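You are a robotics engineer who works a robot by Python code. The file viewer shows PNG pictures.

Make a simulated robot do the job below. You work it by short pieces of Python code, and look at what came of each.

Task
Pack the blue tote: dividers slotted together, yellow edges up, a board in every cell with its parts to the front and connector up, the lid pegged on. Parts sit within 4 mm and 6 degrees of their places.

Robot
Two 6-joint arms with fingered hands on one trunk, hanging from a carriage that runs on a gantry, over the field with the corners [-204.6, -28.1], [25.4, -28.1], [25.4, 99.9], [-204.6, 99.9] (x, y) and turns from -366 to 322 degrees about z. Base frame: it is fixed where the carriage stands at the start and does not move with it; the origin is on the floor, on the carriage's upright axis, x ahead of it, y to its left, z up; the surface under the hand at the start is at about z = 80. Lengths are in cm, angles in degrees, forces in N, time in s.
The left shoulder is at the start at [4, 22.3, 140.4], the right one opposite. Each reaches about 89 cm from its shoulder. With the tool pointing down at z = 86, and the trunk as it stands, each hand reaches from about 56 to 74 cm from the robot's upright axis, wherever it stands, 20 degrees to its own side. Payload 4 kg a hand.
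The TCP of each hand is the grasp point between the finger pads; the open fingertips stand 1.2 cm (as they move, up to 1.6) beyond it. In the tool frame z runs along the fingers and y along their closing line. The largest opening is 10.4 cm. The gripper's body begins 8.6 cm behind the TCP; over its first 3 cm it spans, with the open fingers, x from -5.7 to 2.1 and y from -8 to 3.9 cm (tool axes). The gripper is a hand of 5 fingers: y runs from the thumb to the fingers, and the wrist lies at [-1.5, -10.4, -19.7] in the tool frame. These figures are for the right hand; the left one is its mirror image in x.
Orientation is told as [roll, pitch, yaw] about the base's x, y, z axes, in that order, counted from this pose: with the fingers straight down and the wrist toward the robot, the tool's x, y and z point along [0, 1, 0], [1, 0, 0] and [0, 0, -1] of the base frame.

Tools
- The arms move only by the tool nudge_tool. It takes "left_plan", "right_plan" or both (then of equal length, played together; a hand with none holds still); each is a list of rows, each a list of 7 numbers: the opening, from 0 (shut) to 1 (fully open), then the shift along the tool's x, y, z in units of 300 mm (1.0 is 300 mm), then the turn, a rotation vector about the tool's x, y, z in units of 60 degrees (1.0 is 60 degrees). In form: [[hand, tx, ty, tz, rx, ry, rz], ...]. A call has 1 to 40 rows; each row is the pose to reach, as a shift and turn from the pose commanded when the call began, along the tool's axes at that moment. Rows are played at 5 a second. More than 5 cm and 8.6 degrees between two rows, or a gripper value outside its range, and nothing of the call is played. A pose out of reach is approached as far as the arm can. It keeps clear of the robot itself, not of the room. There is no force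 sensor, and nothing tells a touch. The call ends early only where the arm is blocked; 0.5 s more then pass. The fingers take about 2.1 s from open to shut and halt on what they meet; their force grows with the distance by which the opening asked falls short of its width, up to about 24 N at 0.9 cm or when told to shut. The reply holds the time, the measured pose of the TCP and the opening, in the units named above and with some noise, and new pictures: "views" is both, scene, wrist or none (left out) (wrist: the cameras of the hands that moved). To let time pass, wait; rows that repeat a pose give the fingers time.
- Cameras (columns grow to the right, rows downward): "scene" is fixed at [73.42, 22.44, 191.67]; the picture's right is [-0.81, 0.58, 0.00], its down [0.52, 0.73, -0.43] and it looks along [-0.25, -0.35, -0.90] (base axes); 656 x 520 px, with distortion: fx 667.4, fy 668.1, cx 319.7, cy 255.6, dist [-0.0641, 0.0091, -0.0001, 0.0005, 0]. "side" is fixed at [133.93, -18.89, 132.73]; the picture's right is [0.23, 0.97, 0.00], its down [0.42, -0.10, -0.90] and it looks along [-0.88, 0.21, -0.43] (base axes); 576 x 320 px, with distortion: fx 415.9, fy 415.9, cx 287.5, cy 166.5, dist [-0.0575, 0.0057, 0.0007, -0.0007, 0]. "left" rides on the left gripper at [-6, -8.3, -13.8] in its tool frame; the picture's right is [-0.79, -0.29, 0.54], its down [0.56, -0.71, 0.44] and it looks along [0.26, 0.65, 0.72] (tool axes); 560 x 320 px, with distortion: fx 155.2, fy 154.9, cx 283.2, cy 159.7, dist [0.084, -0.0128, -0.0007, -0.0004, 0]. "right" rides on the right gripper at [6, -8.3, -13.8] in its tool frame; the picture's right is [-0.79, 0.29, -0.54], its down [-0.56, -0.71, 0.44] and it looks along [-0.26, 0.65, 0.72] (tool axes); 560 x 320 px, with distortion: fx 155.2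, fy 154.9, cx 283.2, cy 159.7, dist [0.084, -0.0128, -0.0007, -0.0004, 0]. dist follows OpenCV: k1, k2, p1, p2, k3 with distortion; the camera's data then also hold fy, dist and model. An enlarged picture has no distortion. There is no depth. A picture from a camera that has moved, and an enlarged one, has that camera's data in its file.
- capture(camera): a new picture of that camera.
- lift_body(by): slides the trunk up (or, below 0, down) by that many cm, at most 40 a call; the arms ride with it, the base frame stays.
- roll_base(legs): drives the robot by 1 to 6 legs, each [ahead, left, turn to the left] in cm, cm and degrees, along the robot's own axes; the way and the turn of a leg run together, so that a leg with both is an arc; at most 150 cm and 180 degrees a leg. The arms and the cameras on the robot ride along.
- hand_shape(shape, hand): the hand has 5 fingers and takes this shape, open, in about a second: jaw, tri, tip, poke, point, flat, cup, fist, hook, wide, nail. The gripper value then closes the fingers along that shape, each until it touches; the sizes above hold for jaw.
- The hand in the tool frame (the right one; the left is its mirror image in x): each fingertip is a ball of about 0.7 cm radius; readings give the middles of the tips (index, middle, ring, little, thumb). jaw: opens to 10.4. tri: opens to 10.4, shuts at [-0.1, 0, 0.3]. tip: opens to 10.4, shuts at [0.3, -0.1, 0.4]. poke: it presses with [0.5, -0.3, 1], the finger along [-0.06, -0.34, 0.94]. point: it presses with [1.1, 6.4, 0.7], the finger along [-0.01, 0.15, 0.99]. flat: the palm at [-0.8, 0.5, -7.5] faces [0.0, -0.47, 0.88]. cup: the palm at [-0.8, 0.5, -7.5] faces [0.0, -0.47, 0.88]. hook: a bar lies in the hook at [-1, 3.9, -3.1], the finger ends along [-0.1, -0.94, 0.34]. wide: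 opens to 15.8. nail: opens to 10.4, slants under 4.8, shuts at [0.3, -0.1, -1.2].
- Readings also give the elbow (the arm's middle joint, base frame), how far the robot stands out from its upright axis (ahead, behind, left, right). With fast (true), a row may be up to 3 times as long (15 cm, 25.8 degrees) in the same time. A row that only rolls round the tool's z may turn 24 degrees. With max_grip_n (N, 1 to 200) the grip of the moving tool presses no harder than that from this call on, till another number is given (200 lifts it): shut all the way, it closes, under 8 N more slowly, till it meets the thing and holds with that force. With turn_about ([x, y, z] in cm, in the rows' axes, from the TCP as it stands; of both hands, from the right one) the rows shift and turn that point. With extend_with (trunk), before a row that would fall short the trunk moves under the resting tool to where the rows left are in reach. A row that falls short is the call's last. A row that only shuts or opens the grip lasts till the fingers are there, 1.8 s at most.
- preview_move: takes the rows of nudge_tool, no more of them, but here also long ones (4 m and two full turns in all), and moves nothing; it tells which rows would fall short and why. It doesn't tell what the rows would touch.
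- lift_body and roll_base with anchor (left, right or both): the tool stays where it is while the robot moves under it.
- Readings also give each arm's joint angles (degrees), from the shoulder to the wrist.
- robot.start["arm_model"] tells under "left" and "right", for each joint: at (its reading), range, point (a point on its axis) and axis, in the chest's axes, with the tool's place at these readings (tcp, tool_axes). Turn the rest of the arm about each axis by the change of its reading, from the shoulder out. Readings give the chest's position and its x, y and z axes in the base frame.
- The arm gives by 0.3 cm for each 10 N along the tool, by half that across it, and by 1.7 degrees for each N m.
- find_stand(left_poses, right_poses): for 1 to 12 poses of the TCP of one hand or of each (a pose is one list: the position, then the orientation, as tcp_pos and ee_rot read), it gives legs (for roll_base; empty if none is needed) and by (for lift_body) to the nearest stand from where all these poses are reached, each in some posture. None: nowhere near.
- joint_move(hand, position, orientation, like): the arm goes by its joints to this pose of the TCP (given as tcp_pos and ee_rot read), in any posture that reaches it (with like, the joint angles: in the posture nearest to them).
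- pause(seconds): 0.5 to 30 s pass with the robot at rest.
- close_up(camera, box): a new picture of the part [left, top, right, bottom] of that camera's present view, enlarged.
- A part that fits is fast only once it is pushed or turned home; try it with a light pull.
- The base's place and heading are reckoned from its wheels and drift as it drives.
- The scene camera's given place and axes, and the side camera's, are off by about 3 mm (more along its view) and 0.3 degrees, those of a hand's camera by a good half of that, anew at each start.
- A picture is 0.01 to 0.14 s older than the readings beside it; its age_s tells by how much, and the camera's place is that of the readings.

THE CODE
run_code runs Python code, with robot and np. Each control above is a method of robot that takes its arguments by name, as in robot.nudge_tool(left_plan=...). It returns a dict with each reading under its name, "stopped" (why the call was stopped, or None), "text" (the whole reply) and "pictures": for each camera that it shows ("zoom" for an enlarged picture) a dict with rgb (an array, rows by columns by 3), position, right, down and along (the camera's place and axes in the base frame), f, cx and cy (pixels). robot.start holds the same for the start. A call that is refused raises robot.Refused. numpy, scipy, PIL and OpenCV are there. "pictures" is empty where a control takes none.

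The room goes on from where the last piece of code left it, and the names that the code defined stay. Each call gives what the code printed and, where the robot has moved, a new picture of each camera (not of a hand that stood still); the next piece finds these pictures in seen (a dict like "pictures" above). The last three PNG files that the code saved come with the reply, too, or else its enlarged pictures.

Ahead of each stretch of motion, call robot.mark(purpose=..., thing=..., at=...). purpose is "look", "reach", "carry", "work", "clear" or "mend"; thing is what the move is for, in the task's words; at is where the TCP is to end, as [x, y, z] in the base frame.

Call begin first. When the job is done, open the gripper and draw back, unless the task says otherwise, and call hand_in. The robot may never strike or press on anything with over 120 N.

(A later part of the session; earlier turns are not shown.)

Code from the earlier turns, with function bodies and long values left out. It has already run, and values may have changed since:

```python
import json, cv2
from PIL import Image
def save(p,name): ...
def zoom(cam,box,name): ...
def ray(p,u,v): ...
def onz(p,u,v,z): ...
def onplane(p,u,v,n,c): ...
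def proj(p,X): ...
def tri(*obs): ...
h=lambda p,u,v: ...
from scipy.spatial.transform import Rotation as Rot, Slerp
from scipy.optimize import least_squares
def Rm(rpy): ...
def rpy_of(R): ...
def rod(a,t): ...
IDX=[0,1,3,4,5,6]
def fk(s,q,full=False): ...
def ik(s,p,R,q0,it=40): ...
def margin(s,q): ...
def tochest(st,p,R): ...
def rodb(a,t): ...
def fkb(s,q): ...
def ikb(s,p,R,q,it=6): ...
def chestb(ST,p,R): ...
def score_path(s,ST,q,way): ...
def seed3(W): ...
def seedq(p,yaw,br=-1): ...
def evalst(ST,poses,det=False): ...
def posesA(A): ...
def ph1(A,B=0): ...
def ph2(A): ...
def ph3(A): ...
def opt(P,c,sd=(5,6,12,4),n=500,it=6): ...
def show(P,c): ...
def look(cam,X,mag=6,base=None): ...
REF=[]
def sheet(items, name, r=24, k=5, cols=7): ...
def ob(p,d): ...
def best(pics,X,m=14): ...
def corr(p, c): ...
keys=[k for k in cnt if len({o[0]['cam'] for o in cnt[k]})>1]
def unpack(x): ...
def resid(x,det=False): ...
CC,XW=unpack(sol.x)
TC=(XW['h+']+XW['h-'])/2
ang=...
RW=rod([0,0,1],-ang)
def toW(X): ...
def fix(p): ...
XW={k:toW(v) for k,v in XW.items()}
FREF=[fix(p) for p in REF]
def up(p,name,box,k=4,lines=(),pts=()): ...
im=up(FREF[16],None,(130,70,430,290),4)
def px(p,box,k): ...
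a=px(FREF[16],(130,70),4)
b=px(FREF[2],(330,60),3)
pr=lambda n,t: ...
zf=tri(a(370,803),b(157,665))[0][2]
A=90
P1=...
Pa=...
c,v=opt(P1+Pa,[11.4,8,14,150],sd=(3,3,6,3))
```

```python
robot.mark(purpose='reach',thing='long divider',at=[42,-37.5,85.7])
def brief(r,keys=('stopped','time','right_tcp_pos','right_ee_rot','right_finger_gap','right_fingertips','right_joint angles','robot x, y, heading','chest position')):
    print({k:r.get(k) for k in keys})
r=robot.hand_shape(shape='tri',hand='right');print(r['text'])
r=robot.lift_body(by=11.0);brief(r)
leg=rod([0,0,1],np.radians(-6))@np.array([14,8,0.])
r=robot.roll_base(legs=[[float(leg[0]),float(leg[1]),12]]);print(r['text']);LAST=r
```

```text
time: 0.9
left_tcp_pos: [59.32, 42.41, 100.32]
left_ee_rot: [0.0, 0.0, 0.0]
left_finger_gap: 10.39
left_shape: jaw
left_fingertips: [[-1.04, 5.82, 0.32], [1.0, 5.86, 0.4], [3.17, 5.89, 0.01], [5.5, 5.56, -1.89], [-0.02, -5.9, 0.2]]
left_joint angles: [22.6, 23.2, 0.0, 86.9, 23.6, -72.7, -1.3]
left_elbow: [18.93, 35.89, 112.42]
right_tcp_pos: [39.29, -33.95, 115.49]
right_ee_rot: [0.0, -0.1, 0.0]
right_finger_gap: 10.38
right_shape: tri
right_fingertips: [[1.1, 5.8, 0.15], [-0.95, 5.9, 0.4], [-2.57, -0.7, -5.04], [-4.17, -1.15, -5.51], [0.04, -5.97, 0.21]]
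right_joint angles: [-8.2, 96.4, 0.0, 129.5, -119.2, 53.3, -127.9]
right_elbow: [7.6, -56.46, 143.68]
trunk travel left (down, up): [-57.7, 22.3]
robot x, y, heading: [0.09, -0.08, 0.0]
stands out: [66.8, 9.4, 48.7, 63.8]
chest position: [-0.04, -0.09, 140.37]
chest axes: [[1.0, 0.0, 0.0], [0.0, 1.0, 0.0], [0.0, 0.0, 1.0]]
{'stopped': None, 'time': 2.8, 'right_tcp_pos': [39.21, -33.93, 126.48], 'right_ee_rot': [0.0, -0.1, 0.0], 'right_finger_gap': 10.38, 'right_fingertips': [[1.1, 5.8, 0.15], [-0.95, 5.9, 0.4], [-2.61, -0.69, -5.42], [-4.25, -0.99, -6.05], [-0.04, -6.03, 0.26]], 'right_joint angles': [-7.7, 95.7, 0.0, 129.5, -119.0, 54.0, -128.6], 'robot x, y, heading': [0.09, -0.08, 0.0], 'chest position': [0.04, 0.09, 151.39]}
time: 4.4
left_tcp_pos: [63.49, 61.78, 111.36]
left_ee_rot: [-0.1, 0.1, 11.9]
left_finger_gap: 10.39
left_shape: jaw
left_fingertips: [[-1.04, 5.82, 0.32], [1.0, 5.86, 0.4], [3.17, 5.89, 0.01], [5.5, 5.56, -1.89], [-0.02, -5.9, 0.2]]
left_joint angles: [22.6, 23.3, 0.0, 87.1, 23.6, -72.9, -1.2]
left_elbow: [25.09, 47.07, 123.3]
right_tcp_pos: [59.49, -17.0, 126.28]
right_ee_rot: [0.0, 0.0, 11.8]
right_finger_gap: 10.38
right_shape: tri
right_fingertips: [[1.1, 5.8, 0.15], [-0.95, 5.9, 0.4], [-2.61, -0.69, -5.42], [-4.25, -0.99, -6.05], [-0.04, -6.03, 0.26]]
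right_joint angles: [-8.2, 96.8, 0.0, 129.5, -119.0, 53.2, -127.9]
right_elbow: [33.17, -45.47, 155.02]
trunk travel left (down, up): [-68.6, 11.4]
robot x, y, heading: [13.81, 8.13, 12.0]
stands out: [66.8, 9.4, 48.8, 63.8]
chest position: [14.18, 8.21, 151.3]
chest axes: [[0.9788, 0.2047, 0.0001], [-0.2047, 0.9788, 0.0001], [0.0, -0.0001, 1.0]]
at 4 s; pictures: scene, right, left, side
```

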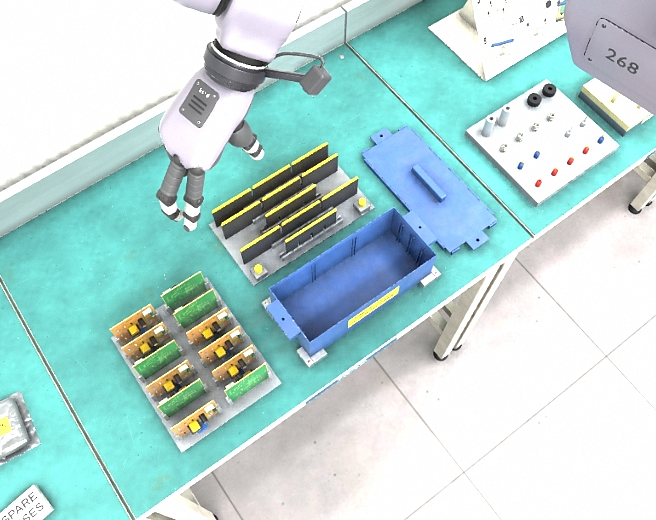

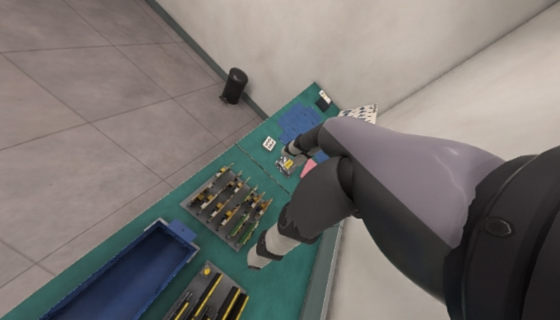

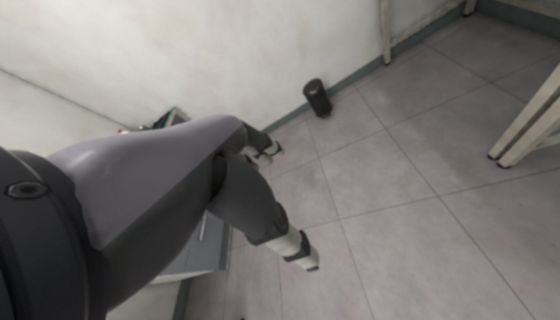

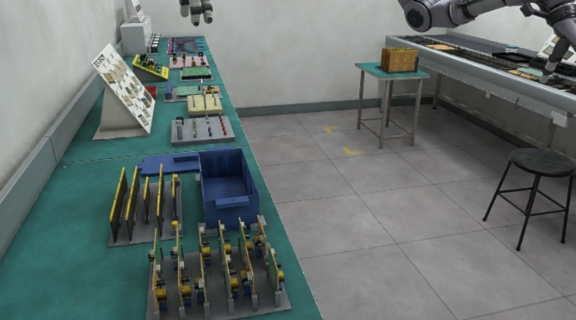

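```python
def stand(r):
    ca=np.array(r['chest axes']);return np.array([*r['chest position'][:2],np.degrees(np.arctan2(ca[0][1],ca[0][0])),r['chest position'][2]])
ST=np.array([14.05,8.17,11.87,151.3])
def solve(p,yaw,st=None,R=None):
    st=ST if st is None else st
    pc,Rc=chestb(st[None],p,Rm([0,0,yaw]) if R is None else R)
    q,e,_,_=ikb('right',pc,Rc,seedq(pc,np.array([yaw-st[2]])),12);return q[0],e[0]
def qnow(r): return np.array(r['right_joint angles'])[IDX]
q1,e=solve([42,-35,98],90);print(q1,e)
q0=qnow(LAST);Rz=rod([0,0,1],np.radians(ST[2]))
for t in np.linspace(0,1,11):
    p,R,P,A_=fk('right',q0+(q1-q0)*t,True)
    f=lambda v:Rz@v+ST[[0,1,3]]
    print(round(t,1),f(p),'elbow',f(P[2]),'wrist',f(P[4]),'cam',f(p+R@[6,-8.3,-13.8]))
print(robot.preview_move.__doc__, robot.joint_move.__doc__)
```

```text
[ -51.04   79.85   98.92  128.02  -39.73 -110.81] 1.5920731202622985e-14
0.0 [ 59.47 -17.03 126.48] elbow [ 33.08 -45.54 154.91] wrist [ 49.56 -20.59 146.22] cam [ 50.11 -12.82 140.27]
0.1 [ 54.99  -9.93 127.4 ] elbow [ 33.14 -45.63 153.64] wrist [ 50.29 -20.76 146.4 ] cam [ 50.65 -11.28 143.97]
0.2 [ 55.05  -5.04 131.94] elbow [ 33.03 -45.73 152.4 ] wrist [ 52.02 -21.85 146.38] cam [ 54.36 -12.4  147.45]
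0.3 [ 59.86  -4.24 136.59] elbow [ 32.75 -45.84 151.18] wrist [ 54.36 -24.   145.52] cam [ 59.96 -16.56 148.57]
0.4 [ 67.33  -8.23 138.04] elbow [ 32.31 -45.94 150.02] wrist [ 56.65 -27.15 143.41] cam [ 65.24 -23.27 146.09]
0.5 [ 73.95 -16.16 134.47] elbow [ 31.72 -46.06 148.94] wrist [ 58.15 -31.02 139.96] cam [ 67.95 -31.24 140.1 ]
0.6 [ 76.35 -25.77 126.26] elbow [ 30.97 -46.17 147.94] wrist [ 58.25 -35.17 135.44] cam [ 66.64 -38.78 131.89]
0.7 [ 72.79 -34.21 115.7 ] elbow [ 30.09 -46.27 147.05] wrist [ 56.61 -39.08 130.37] cam [ 61.21 -44.27 123.44]
0.8 [ 63.88 -39.01 105.93] elbow [ 29.09 -46.38 146.28] wrist [ 53.29 -42.28 125.36] cam [ 52.91 -46.75 116.65]
0.9 [ 52.38 -39.05  99.62] elbow [ 27.98 -46.47 145.64] wrist [ 48.7  -44.44 121.02] cam [ 43.8  -46.15 112.71]
1.0 [ 42. -35.  98.] elbow [ 26.77 -46.56 145.14] wrist [ 43.5  -45.44 117.73] cam [ 36.  -43.3 111.8]
None None
at 4 s; pictures: none, as the robot has not moved
```

```python
q1,e=solve([42,-36.5,97],90)
like=[q1[0],q1[1],0,*q1[2:]]
try:
    r=robot.joint_move(hand='right',position=[42,-36.5,97],orientation=[0,0,90],like=[float(v) for v in like]);print(r['text']);LAST=r
except robot.Refused as ex: print('refused',ex)
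```

```text
time: 9.9
left_tcp_pos: [63.53, 61.8, 111.36]
left_ee_rot: [-0.1, 0.1, 11.9]
left_finger_gap: 10.39
left_shape: jaw
left_fingertips: [[-1.04, 5.82, 0.32], [1.0, 5.86, 0.4], [3.17, 5.89, 0.01], [5.5, 5.56, -1.89], [-0.02, -5.9, 0.2]]
left_joint angles: [22.6, 23.3, 0.0, 87.0, 23.6, -72.9, -1.2]
left_elbow: [25.09, 47.07, 123.3]
right_tcp_pos: [41.98, -36.54, 97.09]
right_ee_rot: [-0.2, 0.0, 89.8]
right_finger_gap: 10.38
right_shape: tri
right_fingertips: [[1.1, 5.8, 0.15], [-0.95, 5.9, 0.4], [-2.61, -0.69, -5.42], [-4.25, -0.99, -6.05], [-0.04, -6.03, 0.26]]
right_joint angles: [-47.7, 75.5, 0.0, 95.2, 124.3, -44.4, -111.1]
right_elbow: [25.23, -46.28, 143.01]
trunk travel left (down, up): [-68.6, 11.4]
robot x, y, heading: [13.86, 8.15, 12.0]
stands out: [66.8, 9.4, 48.7, 65.8]
chest position: [14.3, 8.14, 151.24]
chest axes: [[0.9788, 0.205, 0.0], [-0.205, 0.9788, -0.0001], [0.0, 0.0001, 1.0]]
at 10 s; pictures: scene, right, side
```

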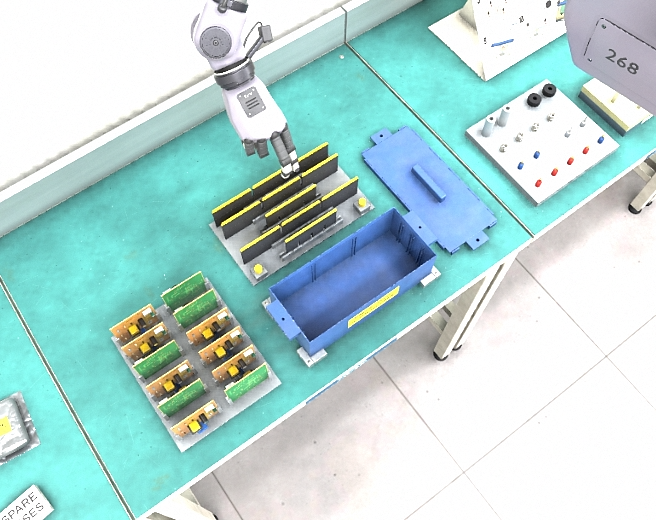

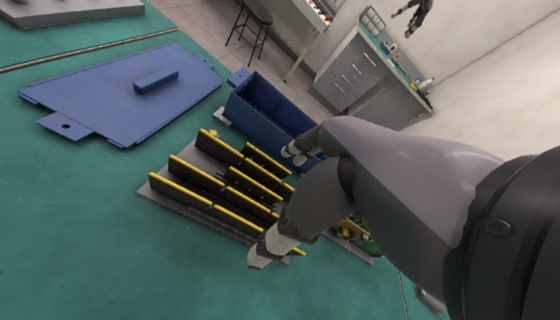

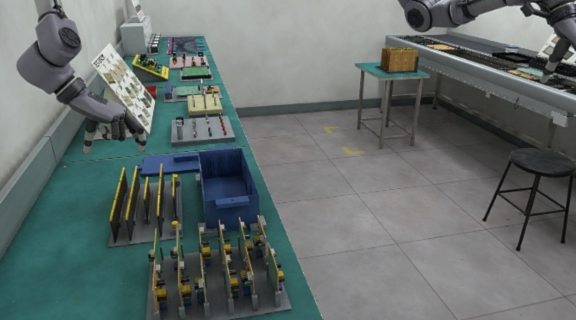

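```python
rb=robot.capture(camera='right');print({k:rb[k] for k in rb if k.startswith('right_t') or k.startswith('right_ee')});rb=rb['pictures']['right']
print({a:b for a,b in rb.items() if a!='rgb'})
W1=[look('right',X,5,rb) for X in [(29.2,-36,86.5),(30,-27,86.5),(28,-15,88.6),(54.8,-37,86.5),(16.8,-35.5,81),(16.8,-7,81)]]
IT=[]
for k in ['d0-','d1-','d2-','d3-','d4-','d0+','c--','c-+','h-','f--','f-+','s--']:
    b=best(W1,XW[k],10)
    if b: IT.append([b[1],k,b[2],b[3]])
sheet([(p,u,v,'%d %s'%(i,k)) for i,(p,k,u,v) in enumerate(IT)],'a.png',r=32,k=4,cols=4)
hs=fix(look('side',(42,-39,102),4));up(hs,'b.png',(0,0,576,320),2)
hc=fix(look('scene',(42,-35,101),5));up(hc,'c.png',(0,0,656,520),1)
```

```text
{}
{'position': array([ 36.03, -44.86, 110.76]), 'right': array([0.79, 0.29, 0.55]), 'down': array([ 0.56, -0.71, -0.43]), 'along': array([ 0.26,  0.65, -0.72]), 'f': 155.2, 'cx': 283.2, 'cy': 159.7, 'fy': 154.9, 'dist': array([ 0.08, -0.01, -0.  , -0.  ,  0.  ]), 'model': 'radial', 'age_s': 0.023}
at 10 s; pictures: a.png, b.png, c.png
```

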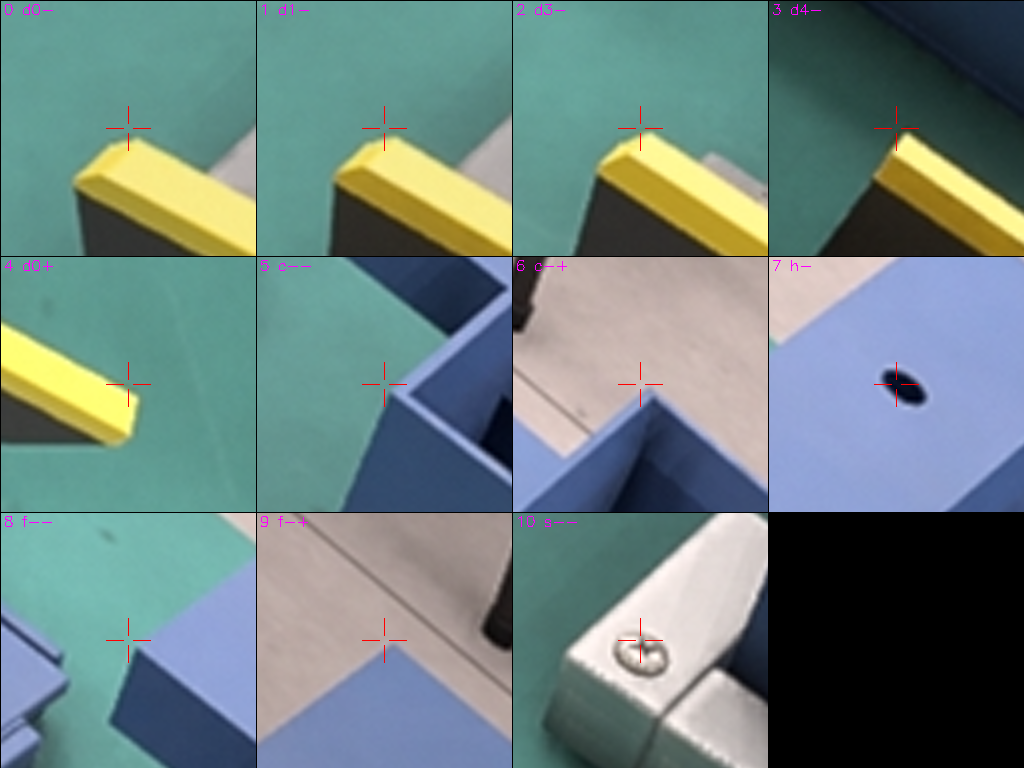

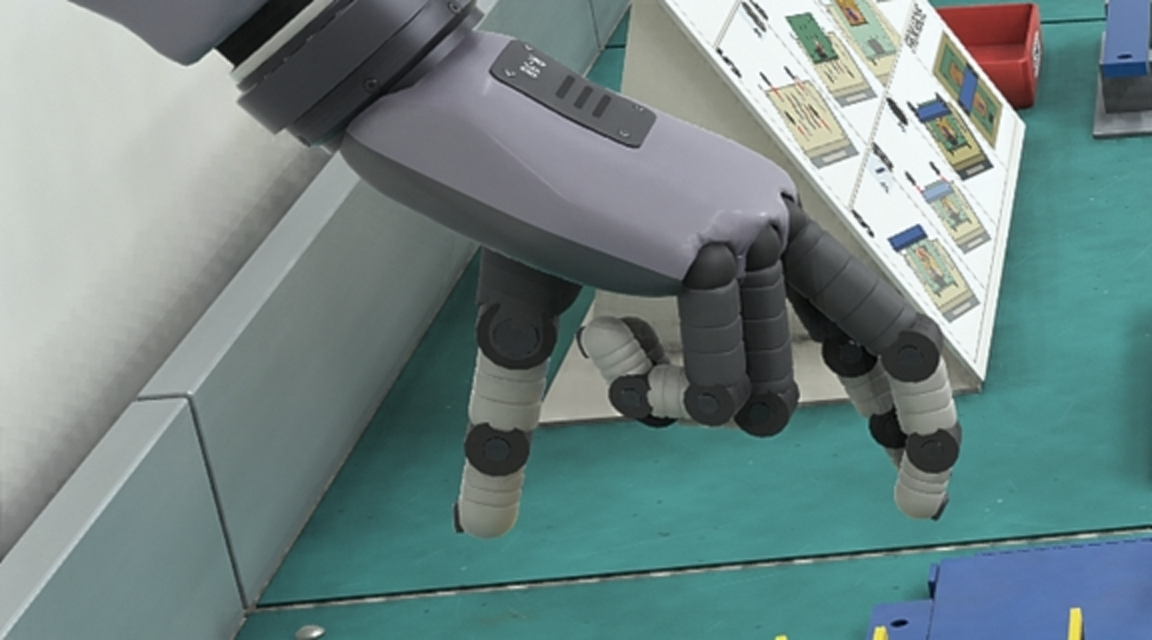

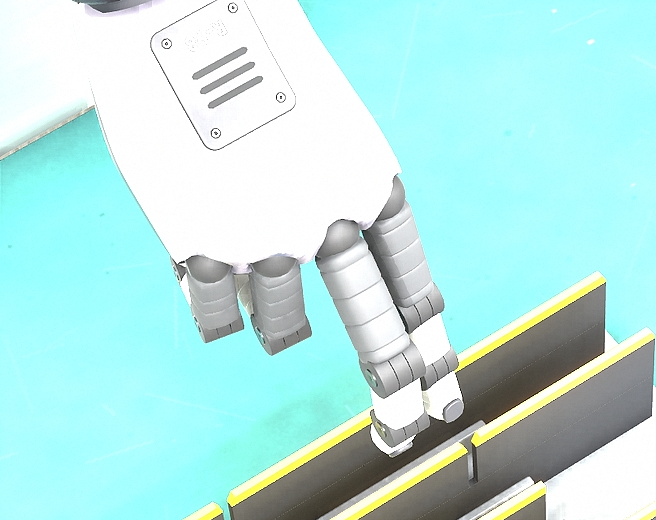

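```python
pos=[(123,143),(378,143),(637,139),(902,139),(130,401),(388,393),(652,386),(904,387),(134,647),(394,643),(643,645)]
WOBS=[]
def take(IT,pos,k=4,cols=4,size=256):
    out=[]
    for i,((p,key,u,v),s_) in enumerate(zip(IT,pos)):
        if s_ is None: continue
        out.append((p,key,u+(s_[0]-(i%cols)*size-size/2+.5)/k,v+(s_[1]-(i//cols)*size-size/2+.5)/k))
    return out
WOBS.append(take(IT,pos))
def moved(p,o):
    # o: x,y,z shift and yaw of the robot frame in the world
    q=corr(p,CC['right']);Rz=rod([0,0,1],np.radians(o[3]));c0=np.array([42,-20,87.])
    q['position']=Rz@(q['position']-c0)+c0+o[:3]
    for a in('right','down','along'): q[a]=Rz@q[a]
    return q
f=lambda o:np.concatenate([proj(moved(p,o),XW[k])[0]-[u,v] for p,k,u,v in WOBS[0]])
s_=least_squares(f,np.zeros(4));print(s_.x,f(s_.x))
def pose(r): return np.array(r['right_tcp_pos']),Rm(r['right_ee_rot'])
p,R=pose(LAST);tips=[p+R@np.array(t) for t in LAST['right_fingertips']];print(tips)
print(onplane(hs,488/2,510/2,[1,0,0],tips[4][0]),onplane(hs,920/2,494/2,[1,0,0],tips[1][0]))
print('mid',tri((hs,920/2,494/2),(hc,391,437)))
for nm,uv,x in [('ring knuckle',(762,410),44.8),('little',(708,402),47),('thumb ip',(497,450),42.8),('mid dip',(932,450),43.7),('mid pip',(910,356),43.7)]: print(nm,onplane(hs,uv[0]/2,uv[1]/2,[1,0,0],x)-p)
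print(tri((hs,708/2,402/2),(hc,202,331))[0]-p,tri((hs,762/2,410/2),(hc,267,345))[0]-p)
```

```text
[-0.19  0.09  0.15  0.06] [ 0.1   0.08  0.98 -0.56  1.09 -0.45 -0.67 -0.18 -0.12  1.39  0.26 -0.7  -1.22  0.49 -0.45  0.39 -0.14 -0.54 -0.81  0.17  0.02  0.07]
[array([ 40.9 , -30.74,  96.94]), array([ 42.95, -30.64,  96.69]), array([ 44.57, -37.24, 102.52]), array([ 46.21, -37.54, 103.15]), array([ 42.  , -42.57,  96.83])]
[ 42.   -42.32  97.01] [ 42.95 -30.57  96.74]
mid (array([ 43.12, -30.48,  96.76]), [0.074, 0.074])
ring knuckle [2.82 2.44 3.29]
little [5.02 1.49 4.45]
thumb ip [ 0.82 -5.    2.01]
mid dip [1.72 6.59 1.26]
mid pip [1.72 6.4  4.14]
[5.36 1.68 4.49] [3.63 2.72 3.49]
at 10 s; pictures: none, as the robot has not moved
```

```python
CMD={'p':np.array([42,-36.5,97.]),'R':Rm([0,0,90]),'g':1.0}
OFF=np.array([-0.12,0.14,0.12,0.06]);C0=np.array([42,-20,87.])
def w2r(p,R):
    Rz=rod([0,0,1],np.radians(OFF[3]));return Rz.T@(np.array(p,float)-OFF[:3]-C0)+C0,Rz.T@R
def r2w(p,R):
    Rz=rod([0,0,1],np.radians(OFF[3]));return Rz@(np.array(p,float)-C0)+C0+OFF[:3],Rz@R
def rows_of(poses):
    out=[]
    for p,R,g_ in poses:
        out.append([float(np.clip(g_,0,1)),*((CMD['R'].T@(p-CMD['p']))/30).tolist(),*(Rot.from_matrix(CMD['R'].T@R).as_rotvec(degrees=True)/60).tolist()])
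    return out
LOG=[]
def play(poses,views='none',quiet=False,**kw):
    # poses in the robot's frame: (p,R,opening)
    global LAST
    for i in range(0,len(poses),40):
        ch=poses[i:i+40]
        r=robot.nudge_tool(right_plan=rows_of(ch),views=views,**kw);LAST=r
        CMD.update(p=ch[-1][0].copy(),R=ch[-1][1].copy(),g=ch[-1][2])
        p,R=pose(r);dp=p-CMD['p'];dr=Rot.from_matrix(R@CMD['R'].T).as_rotvec(degrees=True);LOG.append((r['time'],dp,dr))
        if not quiet or r['stopped']: print('t',r['time'],'rows',len(ch),'W',r2w(p,R)[0],'err',dp,dr,'gap',r['right_finger_gap'],'q',qnow(r).round(),'STOP '+str(r['stopped']) if r['stopped'] else '')
        if r['stopped']: print(r['text']);raise RuntimeError('stopped')
    return r
def path(way,v=4.0,w=8.0,acc=1.3,blend=2.0,vend=None,start=None):
    # way: list of dict(p,R,g,v) in the world; rounded corners, eased speed. v in cm a row
    s0=CMD if start is None else start
    pts=[(s0['p'],s0['R'],s0['g'],v)]
    for d in way:
        pw,Rw=r2w(pts[-1][0],pts[-1][1]);p,R=w2r(d.get('p',pw),d.get('R',Rw));pts.append((p,R,d.get('g',pts[-1][2]),d.get('v',v)))
    P_=[];RV=[];G_=[];V=[]
    for a,b in zip(pts[:-1],pts[1:]):
        rv=Rot.from_matrix(b[1]@a[1].T).as_rotvec();n=max(int(max(np.linalg.norm(b[0]-a[0]),np.degrees(np.linalg.norm(rv))*.25)/.05),2)
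        for t in np.arange(n)/n:
            P_.append(a[0]+(b[0]-a[0])*t);RV.append(Rot.from_rotvec(rv*t).as_matrix()@a[1]);G_.append(a[2]+(b[2]-a[2])*t);V.append(b[3])
    P_.append(pts[-1][0]);RV.append(pts[-1][1]);G_.append(pts[-1][2]);V.append(pts[-1][3])
    P_=np.array(P_);RV=np.array(RV);G_=np.array(G_);V=np.array(V);n=len(P_)
    k=min(int(blend/.05),n-1)
    if k>1 and len(pts)>2:
        def sm(X):
            X2=np.concatenate([2*X[:1]-X[k:0:-1],X,2*X[-1:]-X[-2:-k-2:-1]]);c=np.cumsum(np.concatenate([X2[:1]*0,X2]),0);return (c[2*k+1:]-c[:-2*k-1])/(2*k+1)
        P_=sm(P_);RV=Rot.from_matrix(sm(RV)).as_matrix();RV[-1]=pts[-1][1];RV[0]=pts[0][1]
    dl=np.linalg.norm(np.diff(P_,axis=0),axis=1);da=np.degrees(Rot.from_matrix(RV[1:]@RV[:-1].transpose(0,2,1)).magnitude())
    ds=np.maximum(np.maximum(dl,da*v/w),1e-4);vm=np.minimum(V,v).astype(float)
    vm[1:]=np.minimum(vm[1:],0.11*ds/np.maximum(np.abs(np.diff(G_)),1e-9))
    vm[0]=min(vm[0],.6);vm[-1]=min(vm[-1],vend or .5)
    for i in range(1,n): vm[i]=min(vm[i],np.sqrt(vm[i-1]**2+2*acc*ds[i-1]))
    for i in range(n-2,-1,-1): vm[i]=min(vm[i],np.sqrt(vm[i+1]**2+2*acc*ds[i]))
    T_=np.r_[0,np.cumsum(ds/((vm[1:]+vm[:-1])/2))];N=int(np.ceil(T_[-1]-1e-6))
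    ii=[int(np.argmin(np.abs(T_-T_[-1]*(j+1)/N))) for j in range(N)];ii[-1]=n-1
    return [(P_[i],RV[i],float(G_[i])) for i in ii]
def check(poses):
    q=qnow(LAST).astype(float);worst=(99,)
    for i,(p,R,g_) in enumerate(poses):
        pc,Rc=tochest(ST,p,R);q2,ok=ik('right',pc,Rc,q);m=margin('right',q2).min() if ok else -99
        if m<worst[0]: worst=(round(float(m),1),i,q2.round().tolist())
        q=q2
    return worst
GAP=lambda cm:cm/10.4
ps=path([dict(p=[42,-37.48,92],g=GAP(4.5)),dict(p=[42,-37.48,88.6],g=GAP(1.5))])
print(len(ps),check(ps),np.array([[*p,g_] for p,R,g_ in ps]))
r=play(ps);print(r['right_fingertips'])
hs=fix(look('side',(42,-37.5,90),6));up(hs,'a.png',(0,0,576,320),2)
hc=fix(look('scene',(42,-36,90),6));up(hc,'b.png',(0,0,656,520),1)
hr=look('right',r2w(*pose(r))[0],4);up(hr,'c.png',(0,0,560,318),2)
```

```text
9 (21.6, 0, [-44.0, 71.0, 94.0, 119.0, -48.0, -109.0]) [[ 42.02 -36.68  96.16   0.91]
 [ 42.03 -36.88  95.28   0.81]
 [ 42.05 -37.07  94.39   0.71]
 [ 42.07 -37.26  93.5    0.61]
 [ 42.08 -37.42  92.62   0.51]
 [ 42.09 -37.53  91.72   0.42]
 [ 42.1  -37.61  90.58   0.32]
 [ 42.1  -37.62  89.38   0.22]
 [ 42.1  -37.62  88.48   0.14]]
t 12.9 rows 9 W [ 41.76 -37.52  88.65] err [-0.24 -0.04  0.05] [-0.  -0.2 -0.1] gap 1.41 q [ -26.   51.   76.  100.  -64. -113.] 
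[[0.68, 1.48, 0.42], [-0.98, 1.35, 0.42], [-2.61, -0.69, -5.42], [-4.21, -0.97, -6.13], [-0.01, -1.51, 0.28]]
at 13 s; pictures: scene, right, side, a.png, b.png, c.png
```

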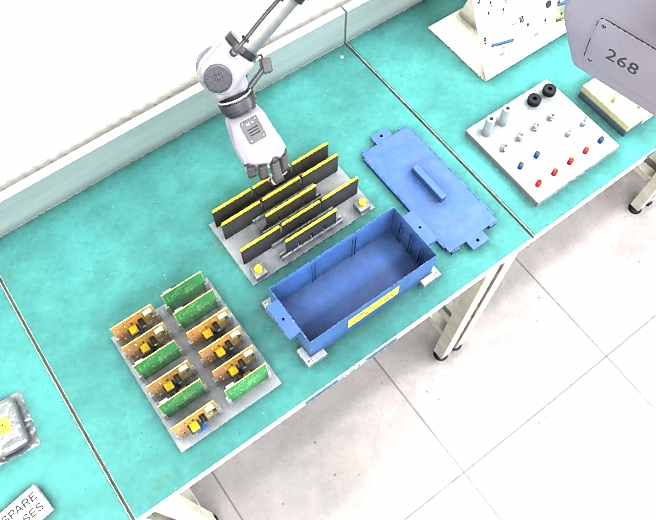

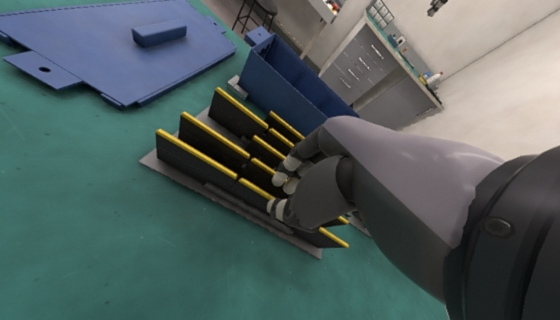

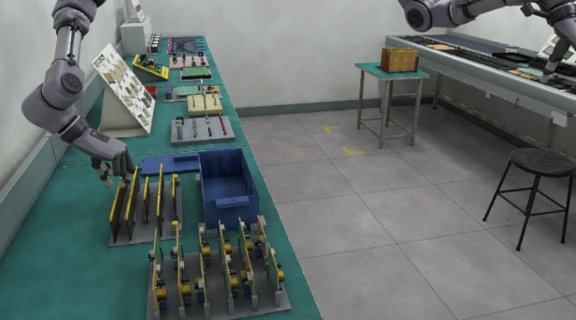

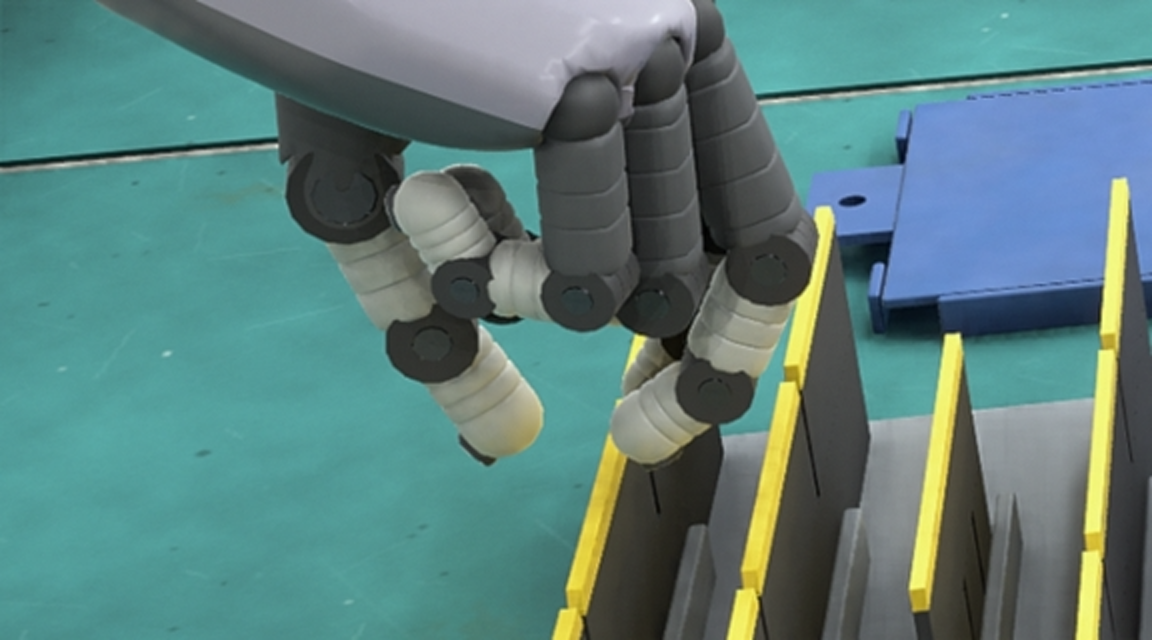

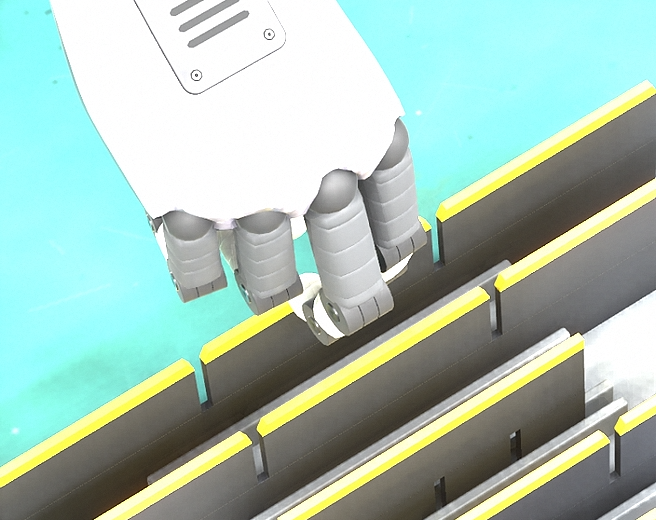

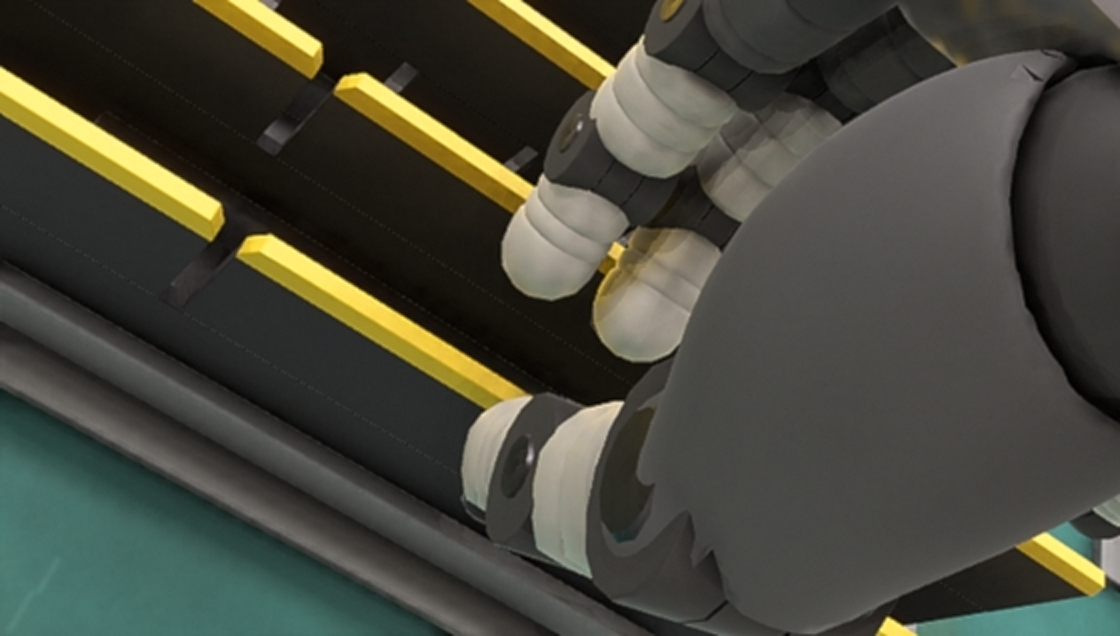

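```python
pw,Rw=r2w(*pose(LAST));pc=r2w(CMD['p'],CMD['R'])[0]
for nm,uv,dx,rp in [('mid tip',(646,430),1.0,35),('mid dip',(714,390),1.75,38),('mid pip',(769,268),1.8,42),('thumb tip',(503,422),0,38),('thumb ip',(431,343),.85,44),('thumb mcp',(340,192),1.0,52),('ring pip',(655,303),3.6,36),('little pip',(577,296),5.36,36),('little dip',(462,287),5.0,31)]:
    X=onplane(hs,(uv[0]+.5)/2-.5,(uv[1]+.5)/2-.5,[1,0,0],pw[0]+dx);print(nm,X-pw,'r',round(rp/2*np.linalg.norm(X-hs['position'])/hs['f'],2))
print(tri((hs,714/2,390/2),(hc,311,324))[0]-pw,tri((hs,769/2,268/2),(hc,334,316))[0]-pw,tri((hs,577/2,296/2),(hc,178,291))[0]-pw)
hr2=moved(hr,OFF)
for i in (0,1,4): print(proj(hr2,pw+Rw@np.array(LAST['right_fingertips'][i]))*2)
print(np.array([robot.capture(camera='right')['pictures']['right']['position'] for i in range(4)]))
```

```text
mid tip [ 1.    1.25 -0.48] r 0.74
mid dip [1.75 2.76 0.6 ] r 0.8
mid pip [1.8  4.16 3.11] r 0.87
thumb tip [-0.   -1.53 -0.48] r 0.82
thumb ip [ 0.85 -2.33  1.79] r 0.93
thumb mcp [ 1.   -3.32  5.19] r 1.09
ring pip [3.6  2.33 3.44] r 0.73
little pip [5.36 1.34 4.56] r 0.72
little dip [ 5.   -0.66  4.8 ] r 0.62
[1.98 2.79 0.71] [1.98 4.24 3.16] [5.56 1.52 4.55]
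[[532.74 232.5 ]]
[[621.62 300.12]]
[[506.85 440.96]]
[[ 35.97 -46.03 102.34]
 [ 35.97 -46.03 102.34]
 [ 35.97 -46.03 102.34]
 [ 35.97 -46.03 102.34]]
at 13 s; pictures: none, as the robot has not moved
```

```python
GP=np.array([0,-0.05,0.35])
def RH(yaw,tilt=4.0): return rod([0,0,1],np.radians(yaw-90))@rod([1,0,0],np.radians(tilt))@Rm([0,0,90])
def at(X,R,**k): return dict(p=np.array(X,float)-R@GP,R=R,**k)
R=RH(90,4.5)
ps=path([at([41.98,-37.46,87.0],R,g=GAP(1.0)),at([41.98,-37.46,86.0],R,g=GAP(0.95))],v=1.0,blend=.5)
ps+=[(ps[-1][0],ps[-1][1],0.0)]
print(len(ps),check(ps))
r=play(ps,max_grip_n=15);print(r['right_fingertips'])
hs=fix(look('side',(42,-36,87),6));up(hs,'a.png',(0,0,576,320),2)
hr=look('right',r2w(*pose(r))[0],4);up(hr,'c.png',(0,0,560,318),2)
```

```text
4 (43.2, 3, [-17.0, 46.0, 62.0, 100.0, -72.0, -122.0])
t 15.2 rows 4 W [ 41.87 -37.42  86.4 ] err [-0.11  0.02  0.05] [-0.1  -0.1   0.15] gap 0.0 q [ -18.   46.   63.  100.  -71. -122.] 
[[0.61, 0.41, 0.36], [-0.99, 0.52, 0.38], [-2.62, -0.72, -6.03], [-4.23, -1.04, -6.48], [-0.02, -0.7, 0.15]]
at 15 s; pictures: scene, right, side, a.png, c.png
```

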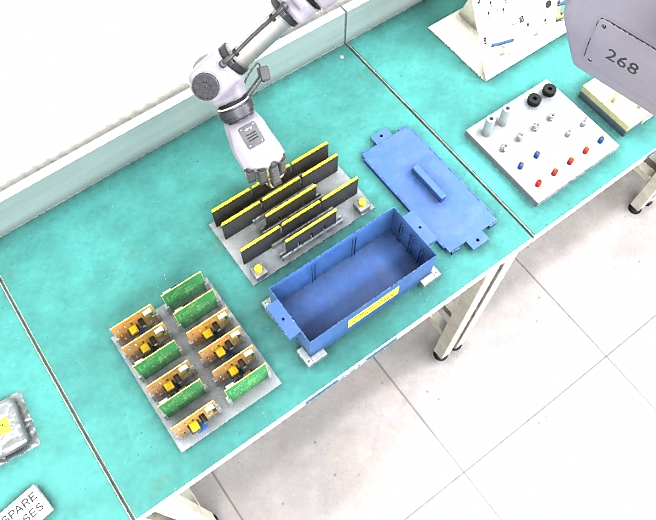

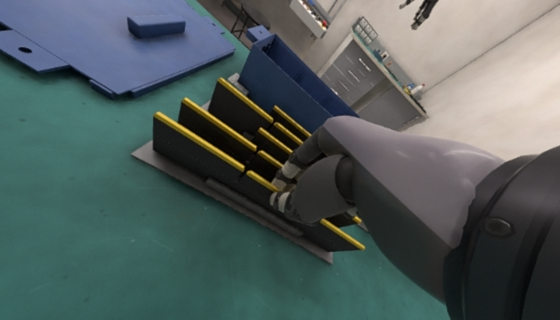

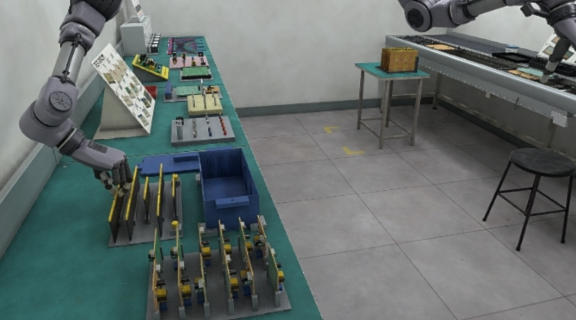

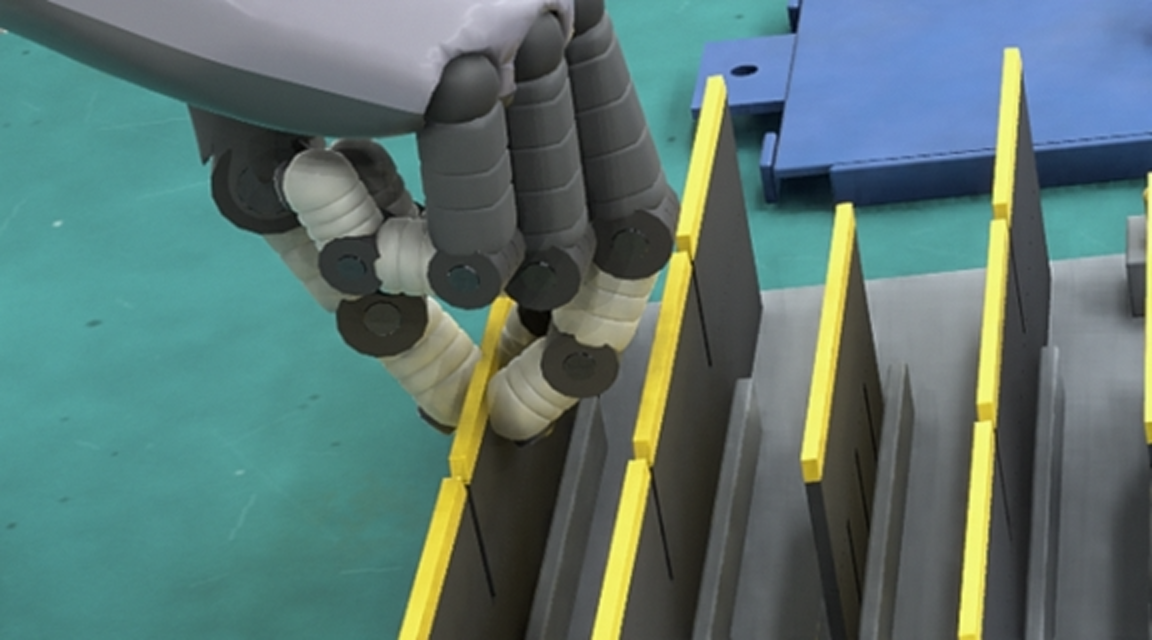

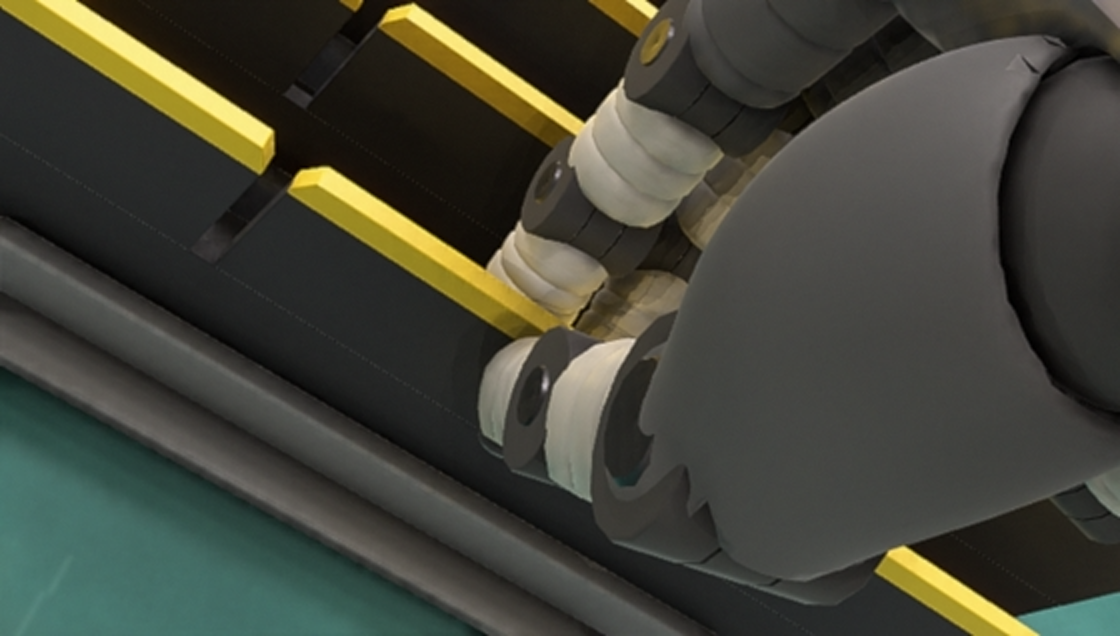

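```python
robot.mark(purpose='carry',thing='long divider',at=[42,-15.1,86.4])
ps=path([at([41.98,-37.46,88],R,v=1.2),at([41.98,-37.46,93],R),at([41.98,-33,95.5],R)],v=2.5)
print(len(ps),check(ps))
r=play(ps);print(r['right_fingertips'])
hs=fix(look('side',(42,-33,93),3));up(hs,'a.png',(0,0,576,320),2)
hc=fix(look('scene',(42,-33,93),3));up(hc,'b.png',(0,0,656,520),2)
```

```text
7 (25.2, 6, [-41.0, 66.0, 95.0, 117.0, -51.0, -108.0])
t 17.4 rows 7 W [ 41.88 -32.97  95.98] err [-0.1   0.01  0.13] [0.   0.2  0.08] gap 0.0 q [ -42.   67.   95.  118.  -51. -108.] 
[[0.56, 0.58, 0.36], [-0.99, 0.52, 0.38], [-2.7, -0.59, -6.47], [-4.24, -0.72, -7.01], [-0.02, -0.7, 0.15]]
at 17 s; pictures: scene, right, side, a.png, b.png
```

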